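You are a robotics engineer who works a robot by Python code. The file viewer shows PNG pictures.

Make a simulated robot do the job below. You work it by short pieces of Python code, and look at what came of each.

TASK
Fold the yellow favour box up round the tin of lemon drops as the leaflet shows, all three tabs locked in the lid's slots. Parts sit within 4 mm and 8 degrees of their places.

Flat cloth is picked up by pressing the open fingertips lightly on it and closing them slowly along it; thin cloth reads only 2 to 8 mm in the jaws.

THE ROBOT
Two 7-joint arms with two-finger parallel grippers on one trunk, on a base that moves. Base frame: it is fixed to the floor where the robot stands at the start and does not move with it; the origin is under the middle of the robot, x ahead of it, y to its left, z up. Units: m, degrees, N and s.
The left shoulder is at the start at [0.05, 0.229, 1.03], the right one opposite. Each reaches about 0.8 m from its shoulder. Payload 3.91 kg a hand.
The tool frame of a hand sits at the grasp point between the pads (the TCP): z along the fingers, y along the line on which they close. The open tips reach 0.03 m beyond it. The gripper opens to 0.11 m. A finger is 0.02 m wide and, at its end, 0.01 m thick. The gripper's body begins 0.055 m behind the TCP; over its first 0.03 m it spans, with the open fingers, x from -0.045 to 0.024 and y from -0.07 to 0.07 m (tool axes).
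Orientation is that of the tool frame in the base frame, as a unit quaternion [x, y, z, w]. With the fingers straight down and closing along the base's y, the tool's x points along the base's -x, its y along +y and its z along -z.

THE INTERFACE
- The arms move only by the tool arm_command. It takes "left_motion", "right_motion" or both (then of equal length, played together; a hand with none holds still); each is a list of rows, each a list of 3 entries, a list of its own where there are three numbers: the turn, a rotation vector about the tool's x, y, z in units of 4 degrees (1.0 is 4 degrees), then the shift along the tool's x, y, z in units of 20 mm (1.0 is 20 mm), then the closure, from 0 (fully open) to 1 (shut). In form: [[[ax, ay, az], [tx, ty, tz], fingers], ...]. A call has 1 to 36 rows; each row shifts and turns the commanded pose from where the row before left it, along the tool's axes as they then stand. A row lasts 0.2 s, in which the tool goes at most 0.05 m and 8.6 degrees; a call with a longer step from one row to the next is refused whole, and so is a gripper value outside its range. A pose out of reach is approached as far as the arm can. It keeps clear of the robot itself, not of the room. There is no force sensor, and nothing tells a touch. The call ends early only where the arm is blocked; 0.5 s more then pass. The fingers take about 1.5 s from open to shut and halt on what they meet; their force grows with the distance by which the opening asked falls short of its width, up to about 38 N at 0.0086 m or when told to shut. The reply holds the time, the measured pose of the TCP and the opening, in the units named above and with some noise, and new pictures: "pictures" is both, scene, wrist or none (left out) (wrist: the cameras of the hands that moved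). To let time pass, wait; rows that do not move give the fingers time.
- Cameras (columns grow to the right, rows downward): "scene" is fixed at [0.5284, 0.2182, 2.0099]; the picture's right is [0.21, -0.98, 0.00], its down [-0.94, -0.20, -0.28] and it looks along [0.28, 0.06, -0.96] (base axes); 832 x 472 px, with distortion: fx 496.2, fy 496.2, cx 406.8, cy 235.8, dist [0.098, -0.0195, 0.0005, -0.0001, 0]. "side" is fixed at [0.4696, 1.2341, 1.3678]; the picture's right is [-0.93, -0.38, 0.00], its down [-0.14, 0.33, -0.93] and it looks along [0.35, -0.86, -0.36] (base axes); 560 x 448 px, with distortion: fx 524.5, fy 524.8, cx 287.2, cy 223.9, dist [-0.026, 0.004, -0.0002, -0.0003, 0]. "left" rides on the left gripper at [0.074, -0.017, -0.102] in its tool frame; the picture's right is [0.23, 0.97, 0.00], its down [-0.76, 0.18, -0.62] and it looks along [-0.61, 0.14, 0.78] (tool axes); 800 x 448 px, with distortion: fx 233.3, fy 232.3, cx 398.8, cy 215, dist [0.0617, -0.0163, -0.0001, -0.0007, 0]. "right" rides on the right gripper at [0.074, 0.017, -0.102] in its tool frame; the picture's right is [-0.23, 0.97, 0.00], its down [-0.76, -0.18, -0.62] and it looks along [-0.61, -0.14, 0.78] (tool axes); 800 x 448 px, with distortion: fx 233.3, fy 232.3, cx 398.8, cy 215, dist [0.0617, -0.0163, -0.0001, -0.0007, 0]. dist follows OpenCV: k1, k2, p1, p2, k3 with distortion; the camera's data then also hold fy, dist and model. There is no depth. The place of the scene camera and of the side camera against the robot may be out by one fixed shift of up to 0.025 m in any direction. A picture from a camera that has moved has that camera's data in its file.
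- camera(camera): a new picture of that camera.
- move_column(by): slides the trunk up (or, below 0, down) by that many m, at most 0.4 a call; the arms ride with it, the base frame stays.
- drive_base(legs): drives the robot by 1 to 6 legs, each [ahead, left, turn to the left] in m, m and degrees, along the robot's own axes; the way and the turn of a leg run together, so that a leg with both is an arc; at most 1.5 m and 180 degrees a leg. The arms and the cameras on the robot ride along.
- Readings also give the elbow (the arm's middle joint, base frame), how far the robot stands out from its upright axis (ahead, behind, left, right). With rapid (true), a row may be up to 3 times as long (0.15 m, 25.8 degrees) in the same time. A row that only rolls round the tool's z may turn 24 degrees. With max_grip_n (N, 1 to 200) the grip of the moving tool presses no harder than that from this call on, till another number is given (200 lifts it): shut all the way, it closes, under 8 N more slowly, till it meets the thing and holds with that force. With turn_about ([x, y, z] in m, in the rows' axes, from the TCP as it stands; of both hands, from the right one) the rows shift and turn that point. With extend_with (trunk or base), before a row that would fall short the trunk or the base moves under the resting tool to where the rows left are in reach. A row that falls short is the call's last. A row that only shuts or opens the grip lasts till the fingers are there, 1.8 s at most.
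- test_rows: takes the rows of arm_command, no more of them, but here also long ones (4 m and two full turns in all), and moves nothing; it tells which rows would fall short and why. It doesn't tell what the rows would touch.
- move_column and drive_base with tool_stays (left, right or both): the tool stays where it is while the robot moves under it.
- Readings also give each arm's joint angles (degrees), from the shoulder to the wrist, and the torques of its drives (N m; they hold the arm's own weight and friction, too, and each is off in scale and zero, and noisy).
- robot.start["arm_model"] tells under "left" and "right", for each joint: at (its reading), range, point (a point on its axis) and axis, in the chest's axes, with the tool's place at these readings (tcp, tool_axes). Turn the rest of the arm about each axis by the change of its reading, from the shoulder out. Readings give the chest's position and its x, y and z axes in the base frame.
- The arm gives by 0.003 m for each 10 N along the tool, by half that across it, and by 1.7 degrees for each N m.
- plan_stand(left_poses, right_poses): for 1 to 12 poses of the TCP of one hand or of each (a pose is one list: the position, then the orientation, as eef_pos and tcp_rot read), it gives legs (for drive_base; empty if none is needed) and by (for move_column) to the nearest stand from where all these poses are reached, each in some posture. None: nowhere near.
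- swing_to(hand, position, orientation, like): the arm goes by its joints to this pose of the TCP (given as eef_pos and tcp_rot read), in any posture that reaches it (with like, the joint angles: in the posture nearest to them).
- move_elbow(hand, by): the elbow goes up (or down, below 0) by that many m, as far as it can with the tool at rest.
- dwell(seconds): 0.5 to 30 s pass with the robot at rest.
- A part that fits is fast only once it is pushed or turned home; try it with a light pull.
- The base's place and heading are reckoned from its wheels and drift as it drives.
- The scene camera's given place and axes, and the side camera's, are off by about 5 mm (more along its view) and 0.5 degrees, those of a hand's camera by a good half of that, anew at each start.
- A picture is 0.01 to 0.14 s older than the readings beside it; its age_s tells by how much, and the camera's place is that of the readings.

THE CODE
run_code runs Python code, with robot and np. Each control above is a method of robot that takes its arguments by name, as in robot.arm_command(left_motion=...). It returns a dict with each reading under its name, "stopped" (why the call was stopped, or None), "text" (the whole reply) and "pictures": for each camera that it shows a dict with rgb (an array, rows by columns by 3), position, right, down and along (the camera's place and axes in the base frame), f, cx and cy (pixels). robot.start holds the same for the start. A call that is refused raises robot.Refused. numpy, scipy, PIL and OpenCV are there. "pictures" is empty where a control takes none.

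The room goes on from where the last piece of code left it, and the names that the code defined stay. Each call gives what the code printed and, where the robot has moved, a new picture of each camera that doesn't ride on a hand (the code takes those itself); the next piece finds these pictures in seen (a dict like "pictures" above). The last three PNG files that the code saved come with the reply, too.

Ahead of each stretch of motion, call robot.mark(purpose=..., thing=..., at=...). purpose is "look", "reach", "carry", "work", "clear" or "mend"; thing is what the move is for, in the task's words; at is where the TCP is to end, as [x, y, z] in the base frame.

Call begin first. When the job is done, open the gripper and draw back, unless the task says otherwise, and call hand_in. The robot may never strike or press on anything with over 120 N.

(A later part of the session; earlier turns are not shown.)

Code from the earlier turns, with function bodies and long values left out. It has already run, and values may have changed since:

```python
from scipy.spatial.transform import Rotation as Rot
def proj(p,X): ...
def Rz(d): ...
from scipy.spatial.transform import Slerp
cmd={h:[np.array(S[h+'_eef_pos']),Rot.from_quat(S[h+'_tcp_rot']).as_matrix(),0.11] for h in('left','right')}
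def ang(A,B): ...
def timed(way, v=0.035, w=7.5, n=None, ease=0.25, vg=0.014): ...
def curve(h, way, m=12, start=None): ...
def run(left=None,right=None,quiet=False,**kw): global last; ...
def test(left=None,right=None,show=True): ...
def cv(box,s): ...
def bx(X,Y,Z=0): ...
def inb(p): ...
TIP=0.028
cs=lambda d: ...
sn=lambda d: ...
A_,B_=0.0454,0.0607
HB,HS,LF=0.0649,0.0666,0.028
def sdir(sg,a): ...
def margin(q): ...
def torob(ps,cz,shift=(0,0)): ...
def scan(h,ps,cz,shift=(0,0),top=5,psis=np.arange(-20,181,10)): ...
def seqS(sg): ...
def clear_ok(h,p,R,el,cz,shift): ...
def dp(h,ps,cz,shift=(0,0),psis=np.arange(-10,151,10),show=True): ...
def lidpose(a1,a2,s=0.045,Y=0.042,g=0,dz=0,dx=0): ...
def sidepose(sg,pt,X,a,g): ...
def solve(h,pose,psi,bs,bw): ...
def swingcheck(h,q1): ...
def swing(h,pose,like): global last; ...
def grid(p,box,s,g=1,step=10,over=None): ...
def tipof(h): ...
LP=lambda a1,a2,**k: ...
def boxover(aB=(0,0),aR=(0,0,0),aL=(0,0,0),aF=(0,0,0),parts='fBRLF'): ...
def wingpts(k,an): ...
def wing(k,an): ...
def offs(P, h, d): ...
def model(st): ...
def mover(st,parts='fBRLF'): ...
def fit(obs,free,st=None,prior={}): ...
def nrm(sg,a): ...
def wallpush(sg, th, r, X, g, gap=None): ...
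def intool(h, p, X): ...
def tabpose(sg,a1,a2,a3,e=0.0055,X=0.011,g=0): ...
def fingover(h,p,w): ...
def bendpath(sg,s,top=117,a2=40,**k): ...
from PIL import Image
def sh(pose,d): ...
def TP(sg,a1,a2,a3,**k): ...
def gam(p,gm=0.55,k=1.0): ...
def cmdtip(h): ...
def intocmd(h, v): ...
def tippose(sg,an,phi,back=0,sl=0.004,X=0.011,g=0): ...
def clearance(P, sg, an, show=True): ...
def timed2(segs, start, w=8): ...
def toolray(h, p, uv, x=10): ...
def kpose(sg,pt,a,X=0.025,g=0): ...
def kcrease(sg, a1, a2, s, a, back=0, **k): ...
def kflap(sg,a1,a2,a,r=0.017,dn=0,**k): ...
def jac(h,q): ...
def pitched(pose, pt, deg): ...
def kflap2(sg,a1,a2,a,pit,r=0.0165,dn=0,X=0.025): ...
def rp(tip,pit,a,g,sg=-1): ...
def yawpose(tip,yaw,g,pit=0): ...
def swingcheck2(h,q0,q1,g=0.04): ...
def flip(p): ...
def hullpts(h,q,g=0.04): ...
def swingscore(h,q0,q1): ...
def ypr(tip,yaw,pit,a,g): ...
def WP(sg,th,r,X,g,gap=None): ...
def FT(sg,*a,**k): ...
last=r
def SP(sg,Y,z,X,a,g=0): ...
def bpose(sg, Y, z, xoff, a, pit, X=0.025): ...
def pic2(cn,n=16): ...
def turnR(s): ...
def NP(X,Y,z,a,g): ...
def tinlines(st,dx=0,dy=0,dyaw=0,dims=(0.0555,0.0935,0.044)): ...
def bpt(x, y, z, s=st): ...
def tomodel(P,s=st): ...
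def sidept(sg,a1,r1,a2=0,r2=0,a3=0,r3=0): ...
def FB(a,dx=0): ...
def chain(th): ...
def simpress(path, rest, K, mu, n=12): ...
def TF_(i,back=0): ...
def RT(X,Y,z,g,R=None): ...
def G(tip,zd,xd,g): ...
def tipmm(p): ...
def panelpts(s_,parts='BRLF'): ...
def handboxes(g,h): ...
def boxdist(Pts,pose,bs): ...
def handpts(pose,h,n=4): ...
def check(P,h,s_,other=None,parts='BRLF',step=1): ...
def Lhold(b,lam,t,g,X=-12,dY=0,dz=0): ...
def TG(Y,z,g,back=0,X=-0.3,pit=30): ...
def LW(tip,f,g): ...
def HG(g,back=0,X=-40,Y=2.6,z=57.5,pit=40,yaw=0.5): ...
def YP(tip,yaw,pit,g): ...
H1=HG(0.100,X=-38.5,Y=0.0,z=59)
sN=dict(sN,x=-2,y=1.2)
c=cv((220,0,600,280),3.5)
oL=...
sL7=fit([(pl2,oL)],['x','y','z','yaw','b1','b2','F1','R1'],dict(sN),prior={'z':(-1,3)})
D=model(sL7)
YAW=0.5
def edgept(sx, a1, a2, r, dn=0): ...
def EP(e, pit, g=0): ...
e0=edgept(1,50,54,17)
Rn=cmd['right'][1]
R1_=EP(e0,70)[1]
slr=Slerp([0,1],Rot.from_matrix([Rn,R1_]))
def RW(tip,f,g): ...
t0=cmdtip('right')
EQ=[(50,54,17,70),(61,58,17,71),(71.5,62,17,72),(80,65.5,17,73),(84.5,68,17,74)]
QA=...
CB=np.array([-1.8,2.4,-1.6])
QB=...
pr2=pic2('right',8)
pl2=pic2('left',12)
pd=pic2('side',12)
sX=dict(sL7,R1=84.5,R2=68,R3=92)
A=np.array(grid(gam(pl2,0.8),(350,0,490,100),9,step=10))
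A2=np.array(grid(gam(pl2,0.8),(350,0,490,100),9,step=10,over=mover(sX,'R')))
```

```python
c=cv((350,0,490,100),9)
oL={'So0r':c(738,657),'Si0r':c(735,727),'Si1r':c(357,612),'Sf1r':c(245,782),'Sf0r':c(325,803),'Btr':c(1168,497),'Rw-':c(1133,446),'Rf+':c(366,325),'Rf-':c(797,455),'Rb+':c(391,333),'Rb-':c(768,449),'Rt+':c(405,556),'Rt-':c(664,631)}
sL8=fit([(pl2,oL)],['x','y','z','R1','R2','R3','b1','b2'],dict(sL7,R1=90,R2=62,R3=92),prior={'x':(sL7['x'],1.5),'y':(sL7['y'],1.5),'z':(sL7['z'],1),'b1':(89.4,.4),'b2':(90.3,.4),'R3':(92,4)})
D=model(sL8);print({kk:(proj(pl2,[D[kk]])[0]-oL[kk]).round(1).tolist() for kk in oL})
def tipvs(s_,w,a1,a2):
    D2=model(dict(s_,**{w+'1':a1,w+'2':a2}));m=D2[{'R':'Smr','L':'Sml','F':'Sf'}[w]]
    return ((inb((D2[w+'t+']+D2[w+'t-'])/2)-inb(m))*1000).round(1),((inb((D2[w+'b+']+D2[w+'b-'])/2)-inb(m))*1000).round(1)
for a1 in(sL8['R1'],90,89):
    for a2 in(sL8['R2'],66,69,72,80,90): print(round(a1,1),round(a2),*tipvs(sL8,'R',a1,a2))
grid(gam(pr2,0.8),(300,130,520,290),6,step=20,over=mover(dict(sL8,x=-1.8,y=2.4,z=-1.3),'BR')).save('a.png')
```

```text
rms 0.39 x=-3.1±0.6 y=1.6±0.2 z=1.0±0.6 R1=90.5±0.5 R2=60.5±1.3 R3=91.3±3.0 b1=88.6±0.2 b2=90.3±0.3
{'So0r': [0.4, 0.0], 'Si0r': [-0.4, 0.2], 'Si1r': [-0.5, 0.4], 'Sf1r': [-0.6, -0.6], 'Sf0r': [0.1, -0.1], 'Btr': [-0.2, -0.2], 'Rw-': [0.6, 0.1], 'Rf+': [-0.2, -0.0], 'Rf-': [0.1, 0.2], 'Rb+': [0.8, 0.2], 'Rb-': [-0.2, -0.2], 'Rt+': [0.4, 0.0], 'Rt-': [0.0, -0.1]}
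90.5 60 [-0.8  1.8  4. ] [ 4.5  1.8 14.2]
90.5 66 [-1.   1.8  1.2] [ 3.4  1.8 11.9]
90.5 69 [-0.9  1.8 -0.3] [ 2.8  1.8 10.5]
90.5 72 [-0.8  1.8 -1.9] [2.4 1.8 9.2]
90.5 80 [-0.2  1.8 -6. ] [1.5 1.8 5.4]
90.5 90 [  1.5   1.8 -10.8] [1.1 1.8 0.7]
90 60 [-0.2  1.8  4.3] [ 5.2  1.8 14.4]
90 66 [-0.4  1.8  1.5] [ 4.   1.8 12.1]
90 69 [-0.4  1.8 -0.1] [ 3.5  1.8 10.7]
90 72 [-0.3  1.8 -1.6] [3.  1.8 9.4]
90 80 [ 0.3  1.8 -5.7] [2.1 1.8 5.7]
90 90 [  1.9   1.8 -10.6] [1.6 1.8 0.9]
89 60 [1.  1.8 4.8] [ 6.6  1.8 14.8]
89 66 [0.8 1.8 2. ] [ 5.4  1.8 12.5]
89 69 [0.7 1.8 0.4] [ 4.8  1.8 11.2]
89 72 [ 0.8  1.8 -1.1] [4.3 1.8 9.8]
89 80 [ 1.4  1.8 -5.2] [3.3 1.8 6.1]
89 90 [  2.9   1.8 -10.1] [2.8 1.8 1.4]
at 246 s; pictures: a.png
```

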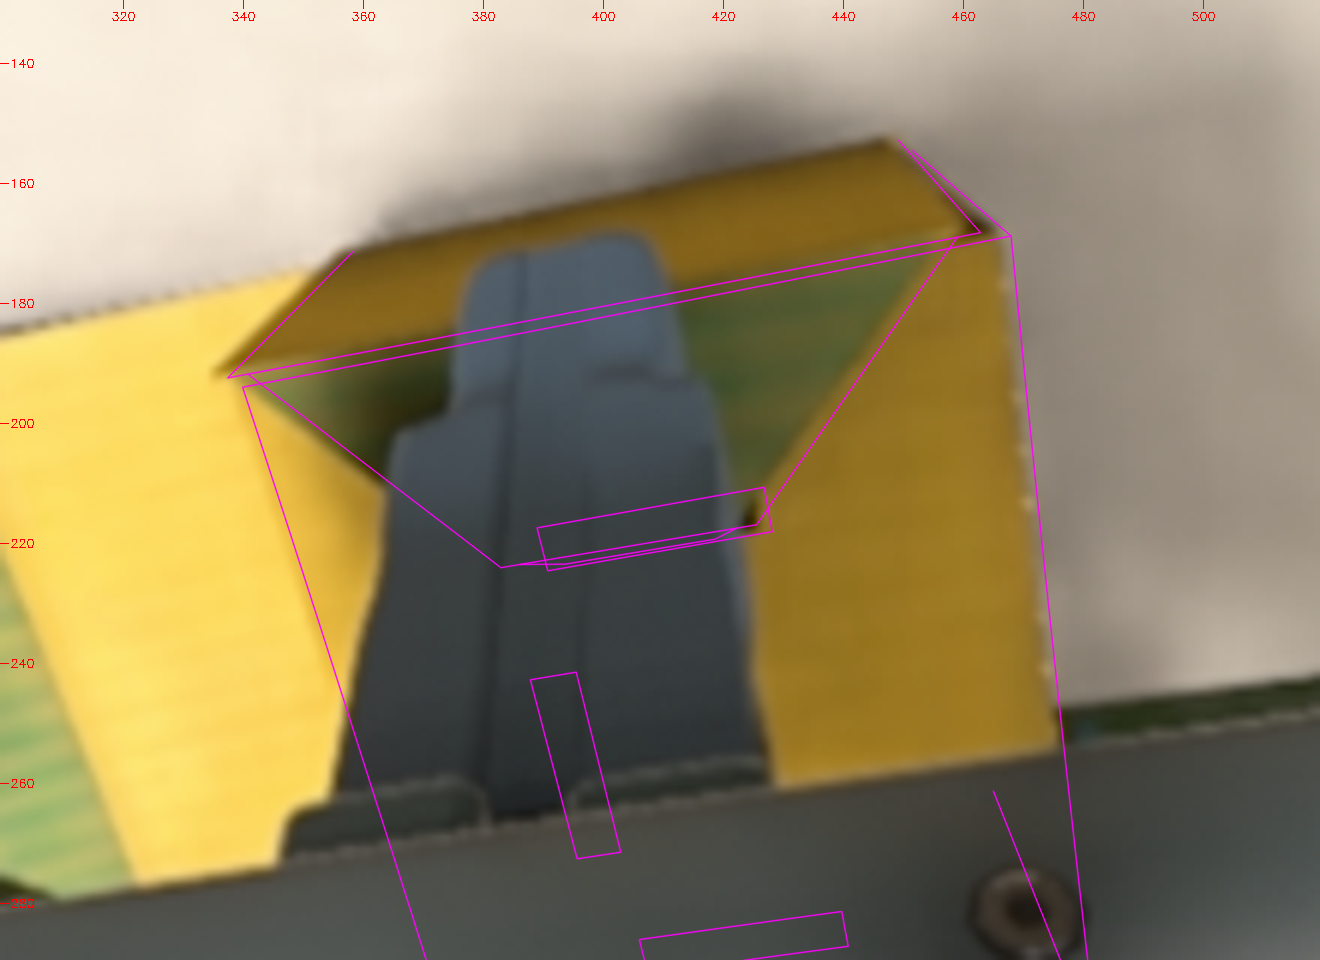

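```python
c=cv((300,130,520,290),6)
oR={'Rw+':c(214,374),'Rw-':c(963,226),'Rh-':c(893,137),'Rh+':c(340,252),'Btr':c(1000,234),'Rf-':c(735,520)}
sR8=fit([(pr2,oR)],['x','y','z','yaw','R1','R2','b1'],dict(sL8),prior={'x':(-2,2),'y':(2,2),'z':(-1,3),'yaw':(90.4,.4),'R1':(90.6,.5),'R2':(60.5,1.3),'b1':(88.8,.4)})
D=model(sR8)
T={kk:intool('right',pr2,(D[kk+'+']+D[kk+'-'])/2) for kk in('Rw','Rf','Rh')}
for kk in T: print(kk,T[kk].round(1),intocmd('right',T[kk]).round(1))
d=(T['Rf']-T['Rw'])/27.5;n=np.array([d[2],0,-d[0]]);n*=np.sign(-n[2]);e=np.array([-9.8,0,28])-T['Rw'];print('r',e@d,'gap',e@n)
print(intocmd('right',[-9.6,0,28]))
```

```text
rms 0.45 x=-1.3±0.3 y=3.8±0.3 z=-0.9±0.9 yaw=90.4±0.2 R1=90.2±0.3 R2=60.3±1.3 b1=88.6±0.3
Rw [-3.7 -1.6 37.8] [58.9  4.5 65.3]
Rf [-23.   -1.7  18.2] [34.9  4.4 78.8]
Rh [-21.8  -1.5 101.9] [59.1  4.4 -1.3]
r 11.256215792187099 gap 2.4737710906643837
[50.4792  2.8562 73.0753]
at 246 s; pictures: none, as the robot has not moved
```

```python
CB=np.array([-1.6,3.2,-1.2]);YAW=0.4
def EP(e,pit,g=0):
    zd=Rz(YAW)@np.array([cs(pit),0,-sn(pit)]);xd=Rz(YAW)@np.array([sn(pit),0,cs(pit)]);return G(np.array(e)+9.9*xd-1.7*zd,zd,xd,g)
print(tipmm(EP(edgept(1,90.3,60.4,10),74)),cmdtip('right'))
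QC=timed2([([EP(edgept(1,90.3,61.5,17.5),74.5)],0.004),([EP(edgept(1,89.7,66,18.3),75),EP(edgept(1,89.5,72,18.5),75.5)],0.0015)],tuple(cmd['right']))
H2=HG(0,X=-38.5,Y=1.3,z=59)
PLs=timed([tuple(cmd['left']),H2],v=0.001)
print([tipmm(p).round(1).tolist() for p in QC],len(PLs))
robot.mark(purpose='mend',thing='right tab into its slot',at=QC[-1][0].tolist())
run(right=QC,left=PLs)
pl2=pic2('left',12)
grid(gam(pl2,0.7,1.15),(350,0,490,100),9,step=10).save('a.png')
```

```text
[59.3706  3.6257 75.1791] [59.707   2.9368 75.7214]
[[59.0, 3.0, 76.1], [56.8, 3.2, 77.2], [53.0, 3.6, 78.5], [51.9, 3.6, 77.2], [51.6, 3.6, 76.3], [51.5, 3.6, 76.0]] 3
t 247.9 rows 6 chest [0.053, 0.3319, 1.0307]
left p [0.543  0.2446 0.9288] dev mm [-0.   1.5 -0.2] deg [0.1 0.1 0. ] grip 0.0886 
   q [114.5, 6.2, -109.8, 105.2, -121.1, 77.4, 107.3] tq [11.99, 2.28, 5.82, -2.57, -0.75, 0.39, 0.03] elb [0.4117, 0.54, 1.1547]
right p [0.6478 0.2349 0.9562] dev mm [0.6 0.2 1.1] deg [-0.  -0.1  0.2] grip 0.0 
   q [98.1, 8.2, -82.0, 59.2, 81.0, -92.6, -130.3] tq [15.71, -0.1, 4.52, 0.89, -0.06, 0.02, 0.01] elb [0.3836, 0.0423, 1.078]
at 248 s; pictures: scene, side, a.png
```

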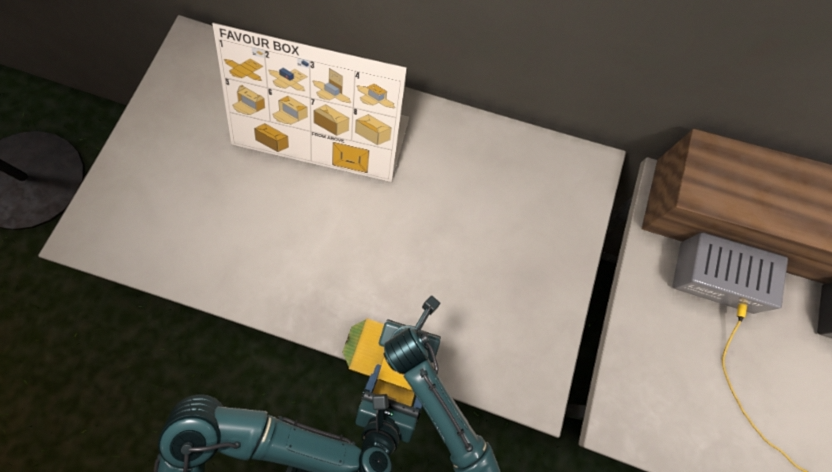

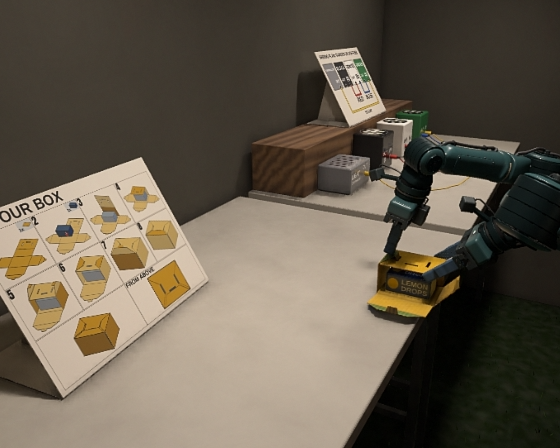

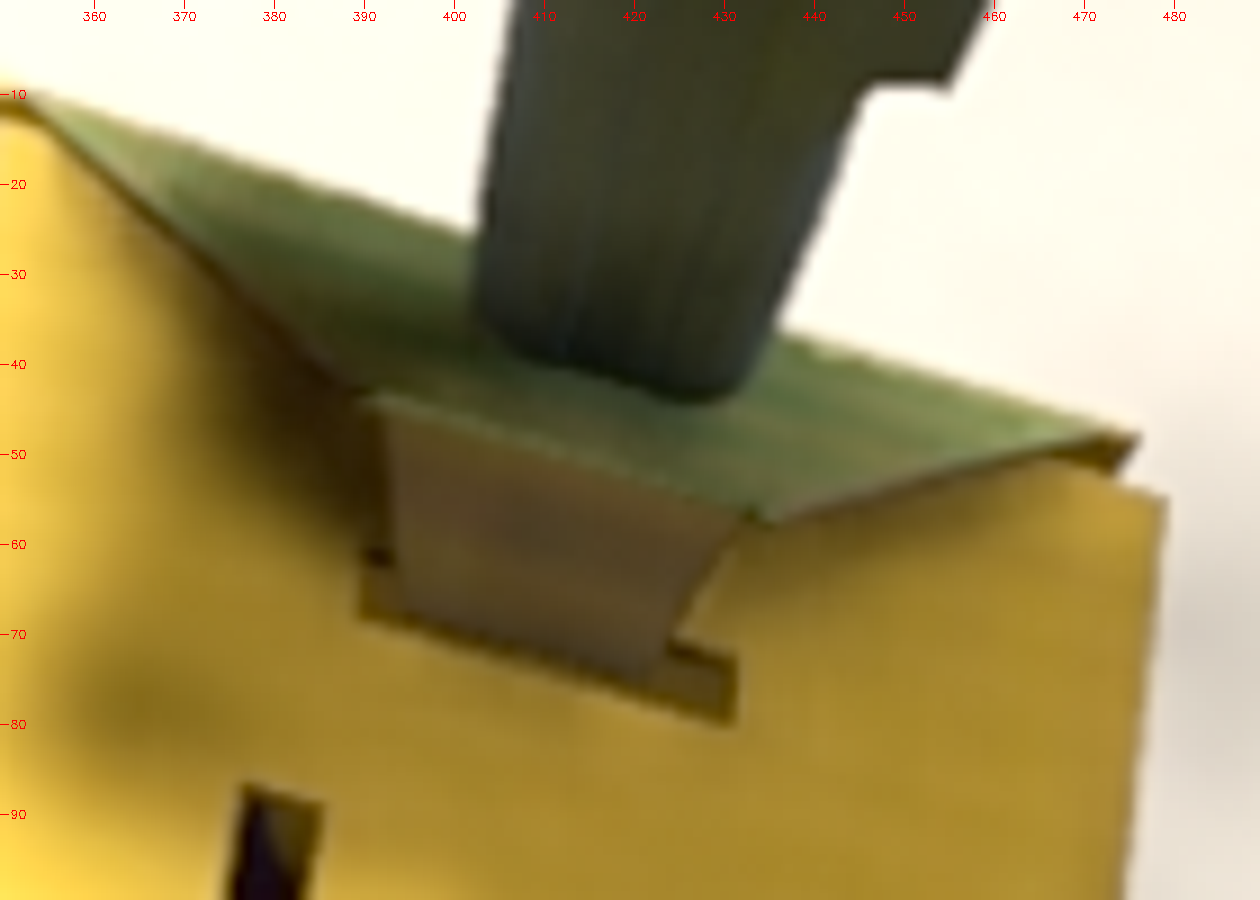

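```python
c=cv((350,0,490,100),9)
oL={'So0r':c(738,657),'Si0r':c(735,727),'Si1r':c(358,612),'Sf1r':c(245,782),'Sf0r':c(325,803),'Btr':c(1168,497),'Rw-':c(1141,436),'Rf+':c(358,398),'Rf-':c(772,522),'Rb+':c(384,410),'Rb-':c(745,514),'Rt+':c(403,612),'Rt-':c(652,682)}
sL9=fit([(pl2,oL)],['x','y','z','R1','R2','R3','b1','b2'],dict(sL8,R2=70),prior={'x':(sL7['x'],1.5),'y':(sL7['y'],2.5),'z':(sL7['z'],1),'b1':(89.4,1),'b2':(90.3,.6),'R3':(91.5,2)})
D=model(sL9);print({kk:(proj(pl2,[D[kk]])[0]-oL[kk]).round(1).tolist() for kk in oL})
for a2 in(sL9['R2'],72,80,90): print(round(a2),*tipvs(sL9,'R',sL9['R1'],a2))
```

```text
rms 0.36 x=-3.3±0.6 y=3.9±0.2 z=1.1±0.6 R1=89.8±0.5 R2=70.7±1.4 R3=90.3±1.7 b1=88.7±0.2 b2=90.3±0.4
{'So0r': [0.6, 0.0], 'Si0r': [-0.2, 0.2], 'Si1r': [-0.4, 0.5], 'Sf1r': [-0.4, -0.5], 'Sf0r': [0.3, -0.1], 'Btr': [-0.0, -0.2], 'Rw-': [-0.0, 0.2], 'Rf+': [-0.3, 0.2], 'Rf-': [0.5, 0.3], 'Rb+': [0.5, -0.0], 'Rb-': [0.1, 0.2], 'Rt+': [-0.2, -0.4], 'Rt-': [-0.4, -0.5]}
71 [-0.3  1.7 -0.8] [ 3.5  1.7 10.1]
72 [-0.3  1.7 -1.4] [3.3 1.7 9.5]
80 [ 0.3  1.7 -5.5] [2.3 1.7 5.8]
90 [  1.9   1.7 -10.5] [1.9 1.7 1. ]
at 248 s; pictures: none, as the robot has not moved
```

```python
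QD=timed2([([EP(edgept(1,89.8,81,19.5),76),EP(edgept(1,90,88,21),76.5),EP(edgept(1,90,93.5,21),77)],0.002)],tuple(cmd['right']))
robot.mark(purpose='mend',thing='right tab into its slot',at=QD[-1][0].tolist())
run(right=QD)
pa=pic2('left',8)
QE=timed([tuple(cmd['right']),EP(edgept(1,90,90,21,dn=4),76)],v=0.003)
robot.mark(purpose='clear',thing='right flap of the favour box',at=QE[-1][0].tolist())
run(right=QE)
pl2=pic2('left',8)
grid(gam(pa,0.7,1.15),(350,0,490,100),8,step=10).save('a.png');grid(gam(pl2,0.7,1.15),(350,0,490,100),8,step=10).save('b.png')
```

```text
t 249.6 rows 6 chest [0.0529, 0.332, 1.0307]
right p [0.6428 0.2362 0.9512] dev mm [-1.   1.2  3.3] deg [ 0.1 -0.   0.2] grip 0.0 
   q [97.5, 8.0, -81.8, 58.9, 81.6, -93.3, -130.3] tq [14.53, -0.29, 3.84, 1.42, 0.28, -0.09, 0.03] elb [0.3798, 0.0456, 1.075]
t 250.4 rows 4 chest [0.0531, 0.332, 1.0307]
right p [0.6415 0.2361 0.9535] dev mm [-1.7  1.   0.3] deg [-0.3  0.2  0.3] grip 0.0 
   q [97.8, 8.2, -81.9, 59.8, 81.2, -93.3, -129.8] tq [16.64, 0.08, 4.92, 0.84, -0.06, 0.01, 0.03] elb [0.38, 0.0431, 1.077]
at 250 s; pictures: scene, side, a.png, b.png
```

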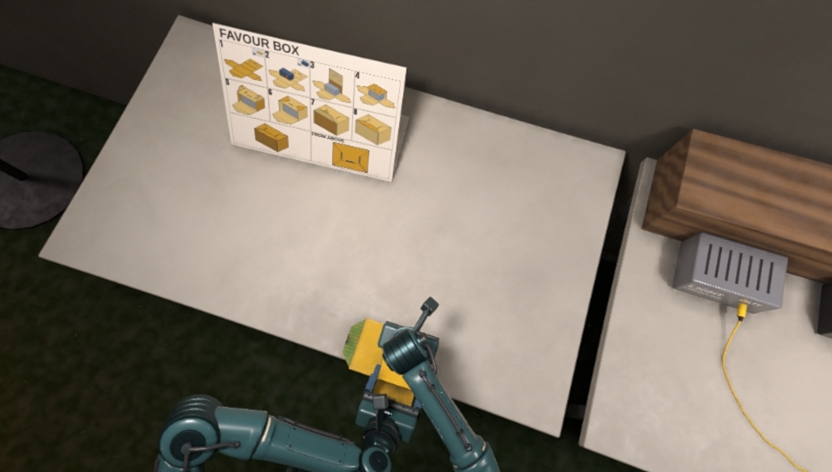

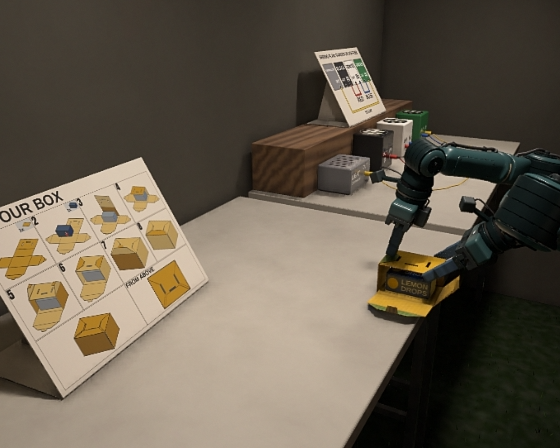

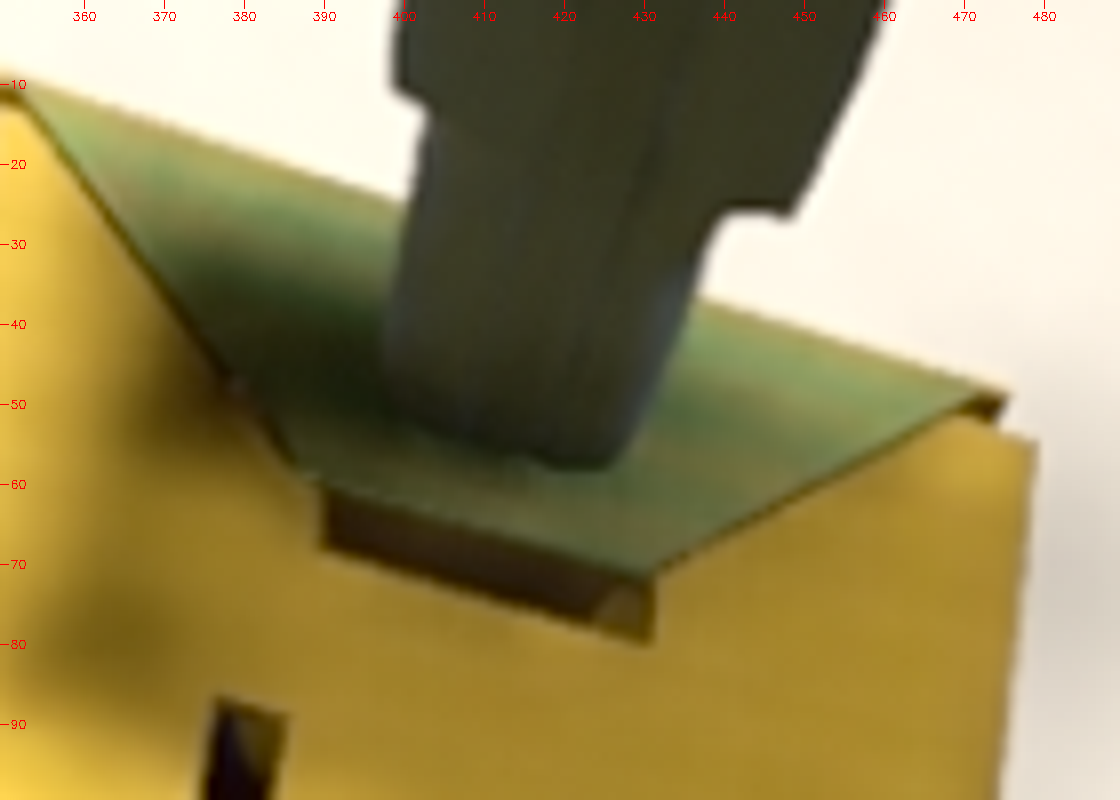

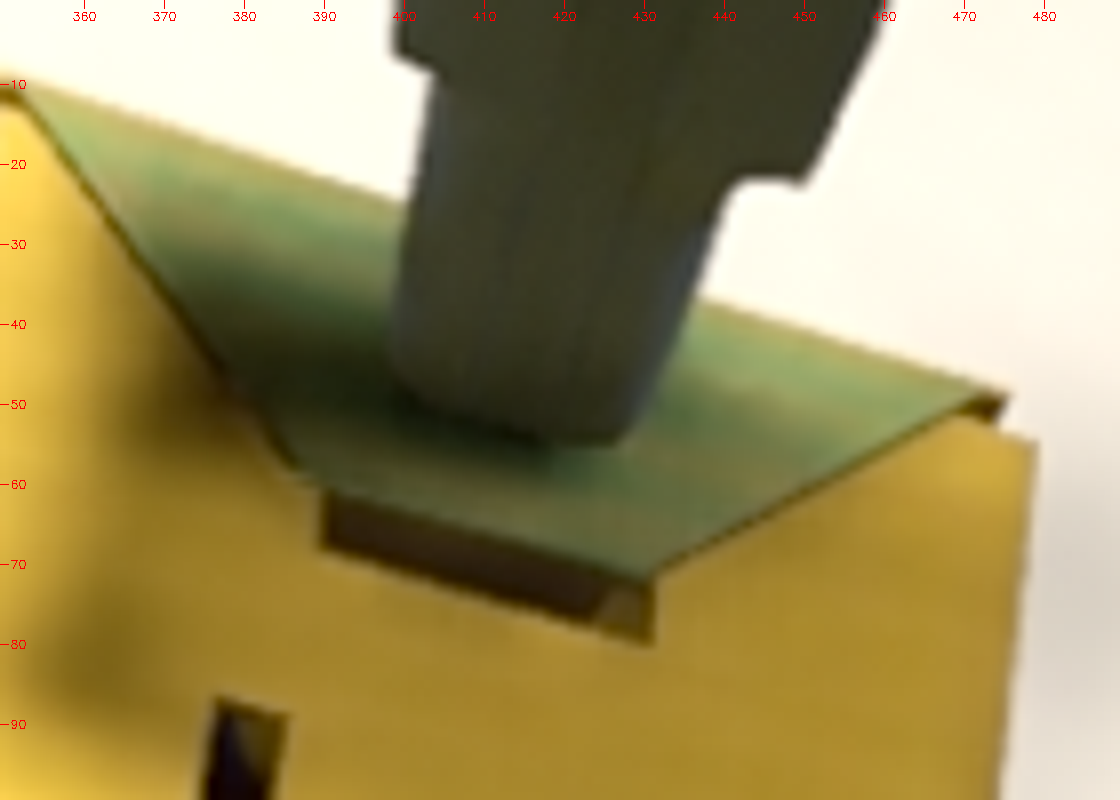

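```python
def VR(X,Y,z,g): return G([X,Y,z],[0,0,-1],Rz(0.4)@[1,0,0],g)
QA=timed(curve('right',[EP(edgept(1,90,90,25,dn=12),80,0.02),VR(22,2.2,82,0.08),VR(12,2.0,78,0.102)]),v=0.012,w=5)
QB=timed([QA[-1],VR(12,2.0,55,0.102)],v=0.012)
sN=dict(sL9,x=-1.7,y=3,z=-1,R1=90,R2=90,L1=50.5,L2=53.5,L3=88,F1=8,F2=6,F3=91)
print([(tipmm(p).round().astype(int).tolist(),round(p[2]*1000)) for p in QA+QB])
check(QA+QB,'right',sN,other=[tuple(H2[:2])+(0.0887,)]);r=test(right=QA+QB)
if 'every row is in reach' in r['text']:
    robot.mark(purpose='mend',thing='lid of the favour box, to hold it across',at=QB[-1][0].tolist())
    run(right=QA)
    pr2=pic2('right',8)
    grid(gam(pr2,1.1),(240,60,560,300),4.2,step=20).save('a.png')
```

```text
[([47, 4, 75], 3), ([46, 4, 79], 11), ([43, 3, 81], 24), ([39, 3, 82], 37), ([35, 3, 82], 51), ([29, 3, 82], 65), ([23, 2, 82], 78), ([18, 2, 81], 91), ([13, 2, 79], 99), ([12, 2, 78], 102), ([12, 2, 75], 102), ([12, 2, 66], 102), ([12, 2, 58], 102), ([12, 2, 55], 102)]
right 8/80/t75/o29 12/86/t79/o33 14/91/t82/o37 15/93/t83/o39 16/95/t83/o40 16/97/t84/o40 16/99/t84/o39 15/98/t83/o34 15/96/t81/o30 15/95/t80/o28 12/93/t77/o28 6/84/t69/o28 5/75/t60/o28 5/72/t57/o28
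every row is in reach
t 253.0 rows 10 chest [0.0531, 0.3319, 1.0307]
right p [0.6135 0.2363 0.9592] dev mm [-1.2 -0.2  1.2] deg [-0.3 -0.1  0.1] grip 0.1046 
   q [97.7, 5.3, -78.7, 52.3, 88.6, -104.3, -133.0] tq [17.12, -0.11, 4.47, 1.42, 0.06, -0.11, 0.01] elb [0.3841, 0.0562, 1.075]
at 253 s; pictures: scene, side, a.png
```

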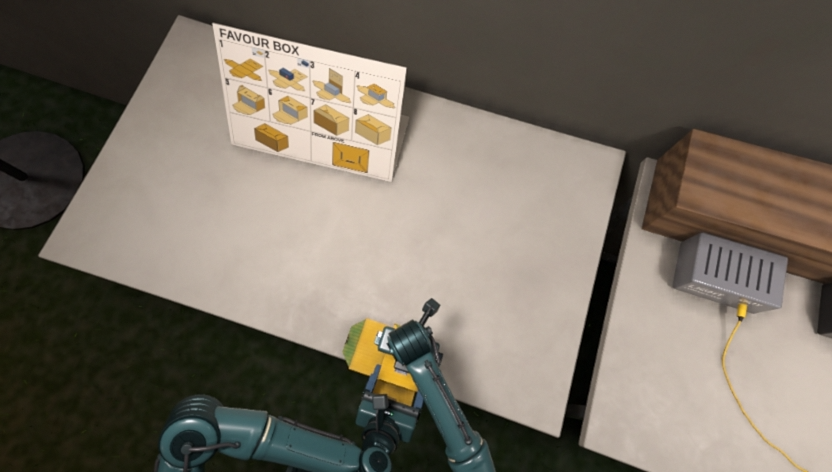

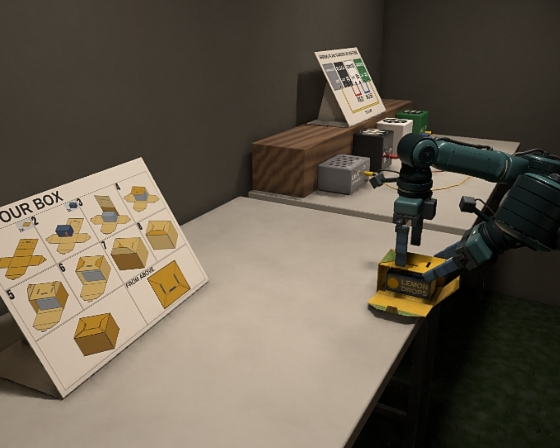

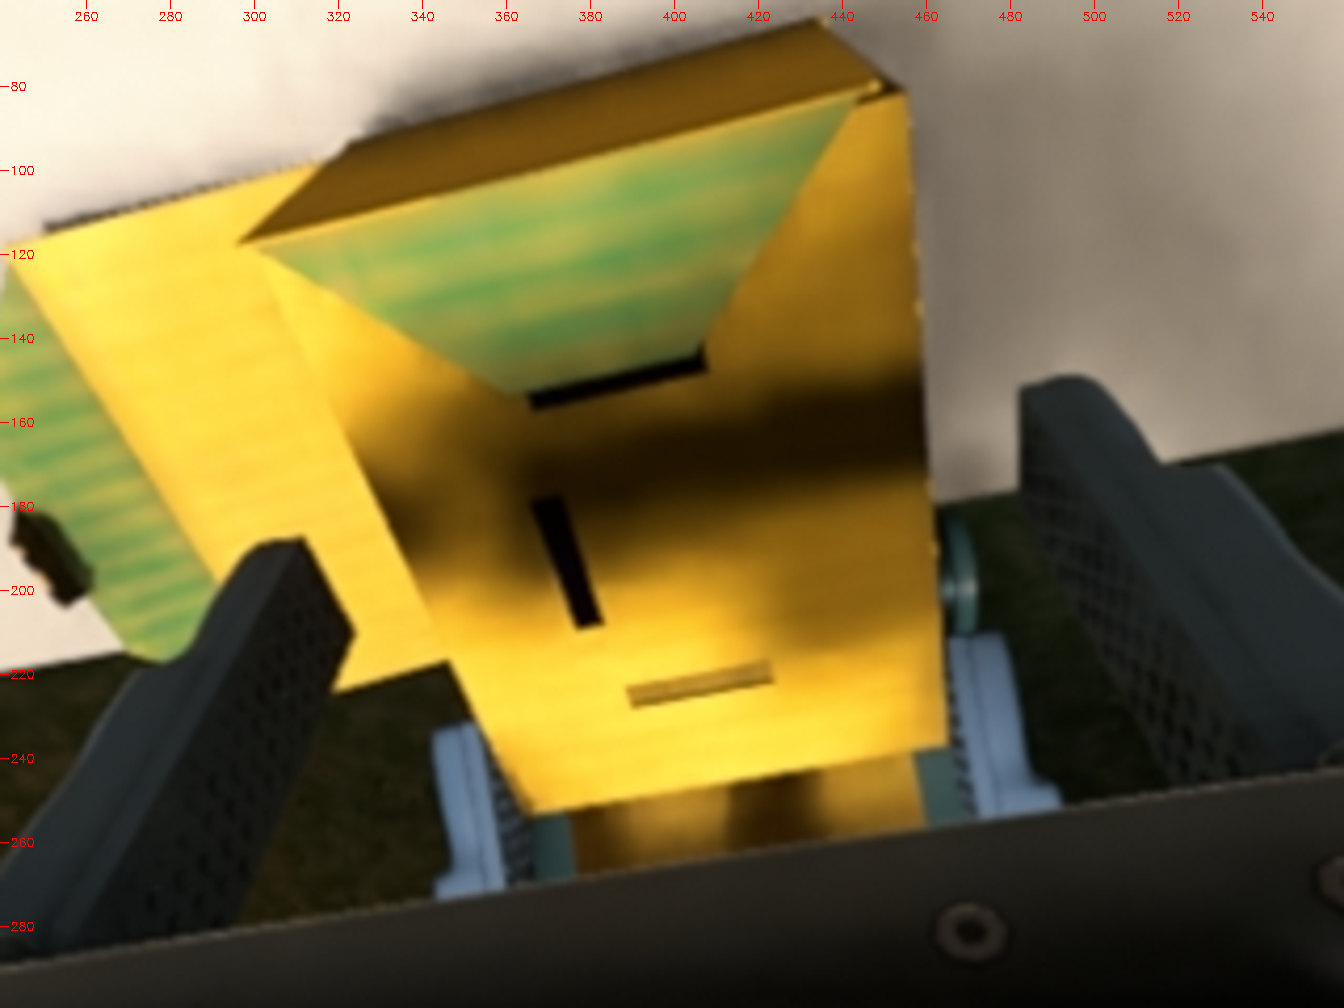

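```python
c=cv((240,60,560,300),4.2)
oR={'Rw+':c(237,243),'Rw-':c(884,84),'Rh-':c(825,16),'Rh+':c(348,143),'Btr':c(907,92),'Btl':c(947,745),'Bel':c(531,814),'Si0r':c(707,369),'Si1r':c(532,411),'Sf1r':c(531,501),'Sf0r':c(562,494),'Sf1l':c(579,630),'Sf0l':c(605,624),'Si1l':c(626,687),'So1l':c(632,709),'Si0l':c(769,660),'So0l':c(774,683),'Rf+':c(508,397)}
sR9=fit([(pr2,oR)],['x','y','z','yaw','R1','R2','b1','b2'],dict(sN),prior={'z':(-1,3)})
D=model(sR9);W={kk:intocmd('right',intool('right',pr2,D[kk])) for kk in['cfl','cfr','cbl','cbr','Btl','Btr','Bel','Ber']}
for kk in W: print(kk,W[kk].round(1))
yc=np.interp(12,[W['Btl'][0],W['Btr'][0]],[(W['Btl'][1]-0.6+W['Bel'][1])/2,(W['Btr'][1]-0.6+W['Ber'][1])/2]);print('centre',yc)
```

```text
rms 0.63 x=-2.2±0.2 y=5.0±0.2 z=0.5±0.5 yaw=90.5±0.2 R1=89.9±0.2 R2=85.6±2.8 b1=89.1±0.3 b2=91.4±0.5
cfl [-62.8  50.9   0.4]
cfr [58.6 51.8  0.4]
cbl [-62.1 -39.9  -0.1]
cbr [ 59.3 -38.9  -0.1]
Btl [-60.1 -41.3  64.7]
Btr [ 57.3 -40.4  64.8]
Bel [-60.8  47.8  64.6]
Ber [56.6 48.7 64.6]
centre 3.518577912779607
at 253 s; pictures: none, as the robot has not moved
```

```python
QB=timed([tuple(cmd['right']),VR(12,3.1,56,0.102)],v=0.012)
robot.mark(purpose='mend',thing='lid of the favour box, to hold it across',at=QB[-1][0].tolist())
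ok=run(right=QB)
ok=ok and run(right=[(QB[-1][0],QB[-1][1],0.0)],max_grip_n=10)
CB=np.array([-2.0,2.6,-0.6])
e0=edgept(-1,50.5,53.5,17);print(e0)
Lo=(cmd['left'][0],cmd['left'][1],0.099)
PA=timed(curve('left',[HG(0.099,back=20,X=-38.5,Y=1.3,z=59),YP((-80,1.5,95),0.4,36,0.09),YP((-112,1.7,100),0.4,29,0.045),YP((-128,1.8,92),0.4,24,0.008),EP(e0+[-19,0,6],22)],start=Lo),v=0.02,w=5,vg=0.0135)
print([(tipmm(p).round().astype(int).tolist(),round(p[2]*1000)) for p in PA])
RH=(QB[-1][0],QB[-1][1],0.0887);check(PA,'left',sN,other=[RH])
EL=[(50.5,53.5,17,22),(64,57,17,22),(77,60,17,23),(86,62.5,17,24),(88.6,64,17.5,25)]
r=test(left=[Lo]+PA+[EP(edgept(-1,*x[:3]),x[3]) for x in EL]+[EP(edgept(-1,90,93,21),27)])
```

```text
t 254.2 rows 4 chest [0.0531, 0.3319, 1.0307]
right p [0.6151 0.2379 0.9383] dev mm [0.3 0.3 2.3] deg [-0.3 -0.1  0.2] grip 0.1016 
   q [95.5, 5.5, -79.2, 53.6, 87.5, -102.5, -132.4] tq [16.18, 0.86, 4.21, 1.58, 0.05, 0.0, -0.01] elb [0.3841, 0.0595, 1.0664]
t 255.6 rows 1 chest [0.0531, 0.3319, 1.0307]
right p [0.6151 0.2381 0.9392] dev mm [0.3 0.5 3.2] deg [-0.2 -0.1  0.2] grip 0.0887 
   q [95.4, 5.6, -79.1, 53.5, 87.5, -102.6, -132.5] tq [16.39, -1.16, 4.76, 2.32, 0.55, 0.33, 0.06] elb [0.3837, 0.056, 1.0634]
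[-101.5299    1.9051   67.4304]
[([-42, 1, 62], 99), ([-51, 1, 70], 99), ([-65, 1, 84], 95), ([-80, 2, 95], 90), ([-90, 2, 97], 76), ([-100, 2, 98], 63), ([-109, 2, 100], 49), ([-117, 2, 100], 36), ([-125, 2, 96], 22), ([-128, 2, 92], 9), ([-122, 2, 85], 2), ([-118, 2, 83], 0)]
left 4/30/t56/o34 4/42/t65/o41 15/61/t82/o53 31/79/t97/o55 25/87/t103/o61 21/96/t109/o70 23/104/t115/o78 27/110/t120/o85 32/115/t122/o93 33/116/t121/o98 25/108/t111/o96 21/104/t107/o94
every row is in reach
at 256 s; pictures: scene, side
```

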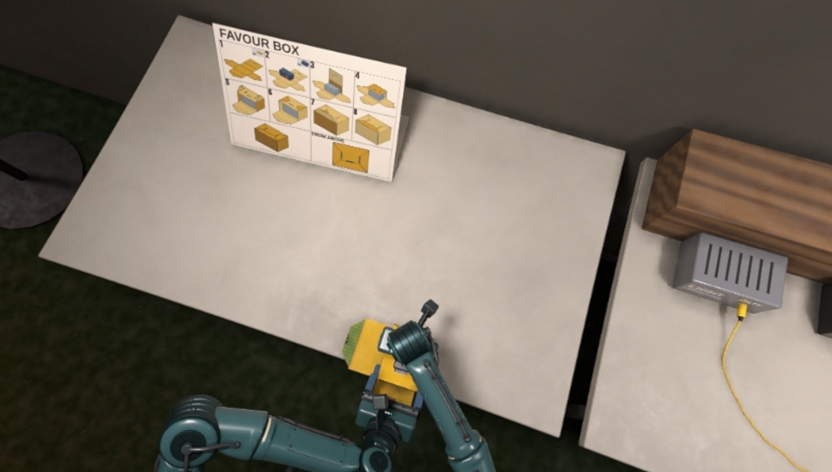

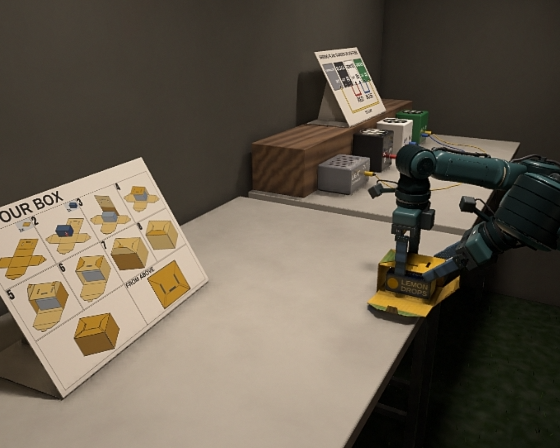

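```python
robot.mark(purpose='mend',thing='left side wall of the favour box',at=PA[-1][0].tolist())
ok=run(left=[Lo])
if ok and last['left_grip_width']>0.096: run(left=PA,max_grip_n=200)
pl2=pic2('left',8);pr2=pic2('right',8)
grid(gam(pl2,1.0),(260,0,560,280),4.2,step=20).save('a.png')
grid(gam(pr2,1.1),(240,60,560,300),4,step=20).save('b.png')
```

```text
t 256.2 rows 1 chest [0.0531, 0.3319, 1.0307]
left p [0.5427 0.2425 0.9281] dev mm [-0.3 -0.6 -0.9] deg [ 0.2 -0.   0.2] grip 0.0992 
   q [114.4, 6.0, -109.7, 104.9, -120.9, 77.6, 107.4] tq [11.1, 2.68, 5.64, -1.89, -0.79, 0.2, 0.04] elb [0.4096, 0.5378, 1.1528]
t 258.9 rows 12 chest [0.0531, 0.332, 1.0305]
left p [0.4585 0.2528 0.945 ] dev mm [-0.6  0.4 -0.7] deg [-0.2  0.2 -0.3] grip 0.0001 
   q [121.1, -2.1, -112.4, 123.3, -131.0, 95.4, 131.3] tq [8.85, 3.72, 4.89, -2.06, -0.71, 0.54, -0.04] elb [0.3923, 0.4975, 1.1834]
at 259 s; pictures: scene, side, a.png, b.png
```

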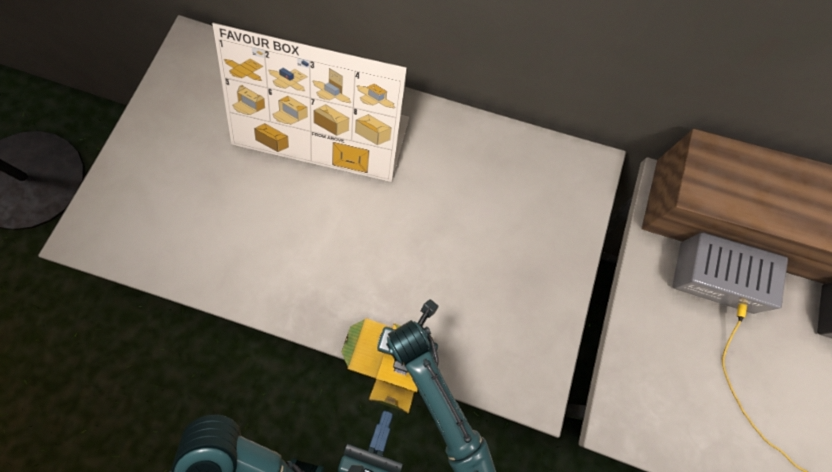

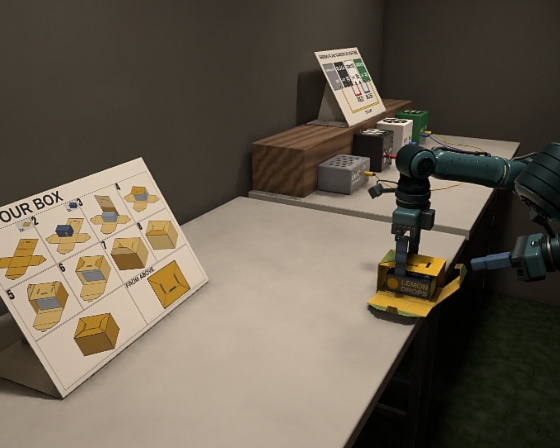

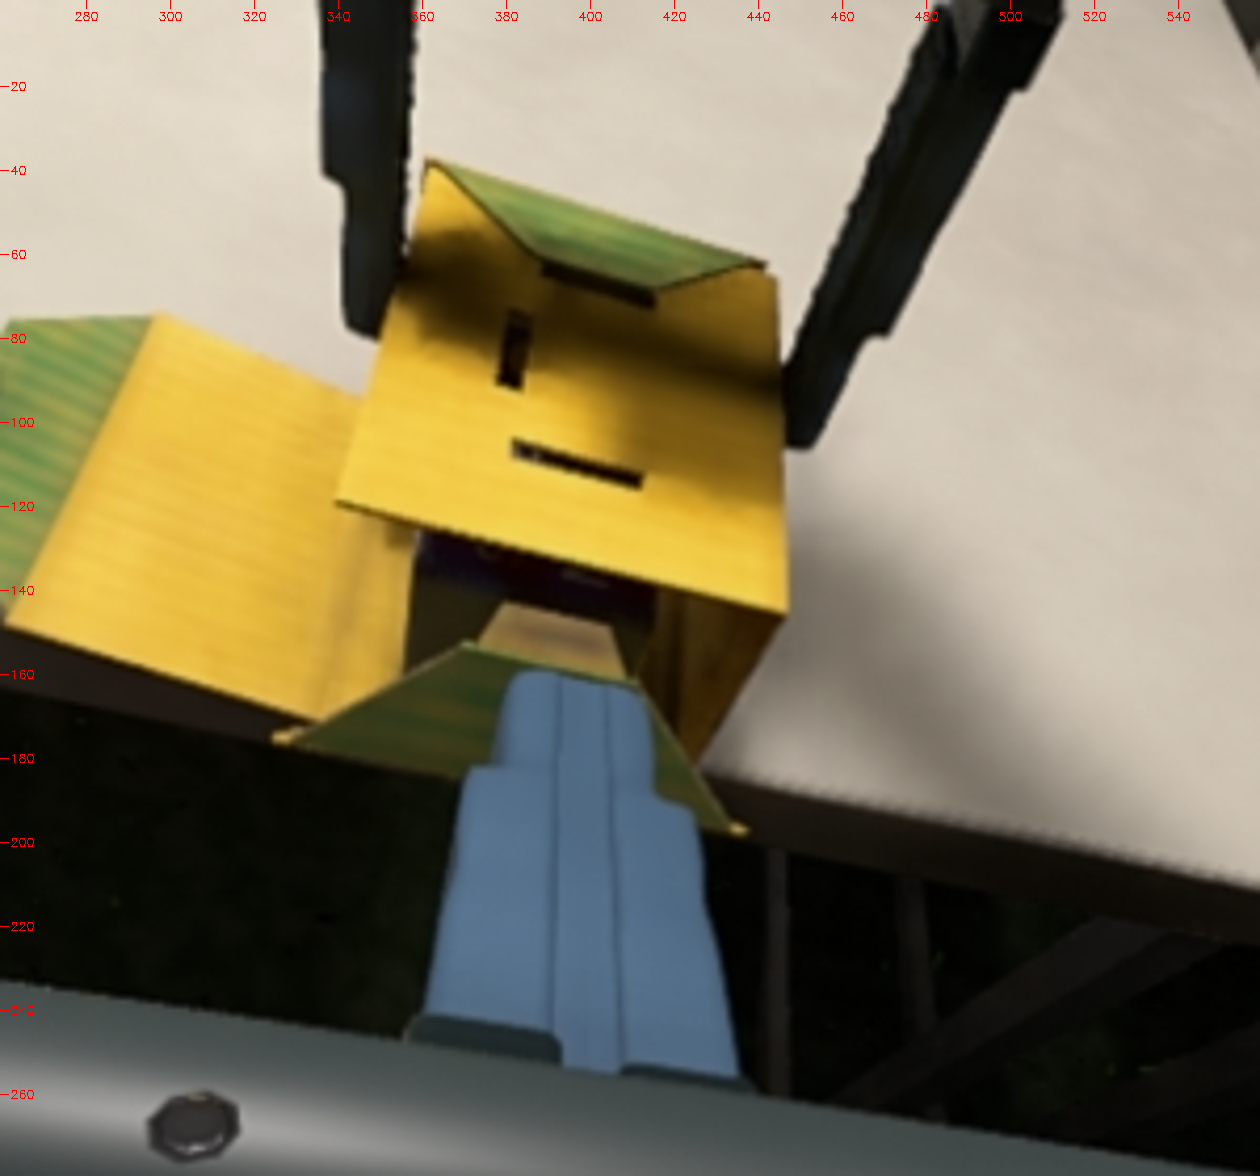

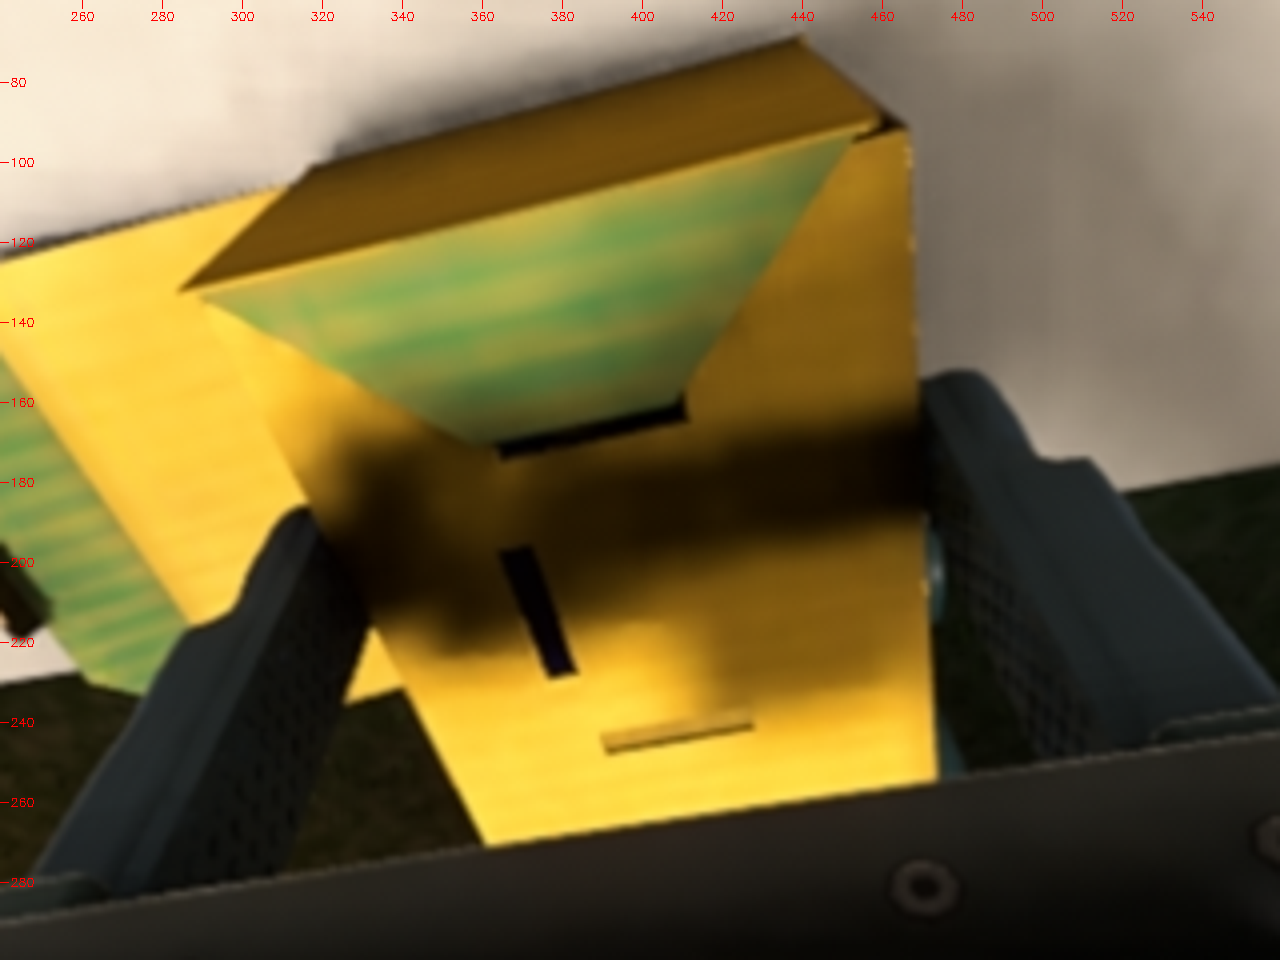

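```python
c=cv((260,0,560,280),4.2)
oL={'Bel':c(335,501),'Btl':c(789,613),'Btr':c(778,279),'Rw+':c(427,158),'Rw-':c(768,263),'Si1l':c(513,438),'So1l':c(511,455),'Si0l':c(644,474),'So0l':c(642,490),'Sf1r':c(510,308),'Sf0r':c(532,313),'Sf1l':c(496,385),'Sf0l':c(523,391),'Fw-':c(157,313),'Fw+':c(4,625),'Lw+':c(271,738),'Lw-':c(750,831),'Lf+':c(464,644),'Lf-':c(637,683),'Lt+':c(505,601),'Lt-':c(612,625)}
sLa=fit([(pl2,oL)],['x','y','z','yaw','b1','b2','F1','L1','L2','L3'],dict(sN),prior={'z':(-1,3),'L3':(88,4)})
D=model(sLa)
for kk in ['cfl','cfr','cbl','cbr','Btl','Bel','Lw+','Lw-','Lf+','Lf-']: print(kk,intocmd('left',intool('left',pl2,D[kk])).round(1))
print(edgept(-1,50.5,53.5,27.5,dn=-0.6))
```

```text
rms 0.45 x=-3.9±0.6 y=5.6±0.2 z=1.2±0.4 yaw=90.4±0.1 b1=88.5±0.2 b2=90.3±0.4 F1=10.8±0.7 L1=50.9±0.4 L2=49.9±2.0 L3=82.5±2.3
cfl [-64.3  51.   -0.2]
cfr [57.1 52.2  0. ]
cbl [-63.4 -39.8  -0.4]
cbr [ 58.  -38.6  -0.2]
Btl [-61.4 -41.6  64.5]
Bel [-62.3  47.4  66.6]
Lw+ [-106.3   48.5   51.5]
Lw- [-105.5  -38.5   51.3]
Lf+ [-100.9   19.5   78.4]
Lf- [-100.6   -9.5   78.3]
[-98.4076   1.9269  77.4733]
at 259 s; pictures: none, as the robot has not moved
```

```python
CB=np.array([-2.8,5.3,-0.5])
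EL=[(50.7,52.5,17.5,22),(64,56,17.5,22),(77,59.5,17.5,23),(85,62,17.5,24),(87.8,63.5,17.5,25)]
e0=edgept(-1,*EL[0][:3])
PB=timed2([([EP(e0+[-4,0,0.3],22)],0.008),([EP(edgept(-1,*x[:3]),x[3]) for x in EL[1:]],0.009)],tuple(cmd['left']))
print([tipmm(p).round().astype(int).tolist() for p in PB])
robot.mark(purpose='mend',thing='left side wall and flap of the favour box',at=PB[-1][0].tolist())
run(left=PB)
pl2=pic2('left',10);pr2=pic2('right',12)
grid(gam(pl2,0.9),(310,80,490,230),7,step=10).save('a.png')
grid(gam(pr2,0.9),(350,205,480,280),10,step=10).save('b.png')
```

```text
[[-116, 2, 82], [-110, 4, 79], [-102, 5, 78], [-93, 5, 81], [-85, 5, 84], [-76, 5, 86], [-67, 5, 87], [-59, 5, 86], [-51, 5, 85], [-48, 5, 85]]
t 261.3 rows 10 chest [0.0532, 0.3316, 1.0307]
left p [0.5296 0.2482 0.9478] dev mm [-0.1  0.1 -0.7] deg [ 0.  -0.2 -0.1] grip 0.0001 
   q [119.8, 2.6, -115.7, 112.8, -133.0, 83.2, 121.5] tq [10.23, 2.43, 4.77, -2.36, -0.72, 0.38, 0.04] elb [0.3994, 0.5209, 1.1788]
at 261 s; pictures: scene, side, a.png, b.png
```

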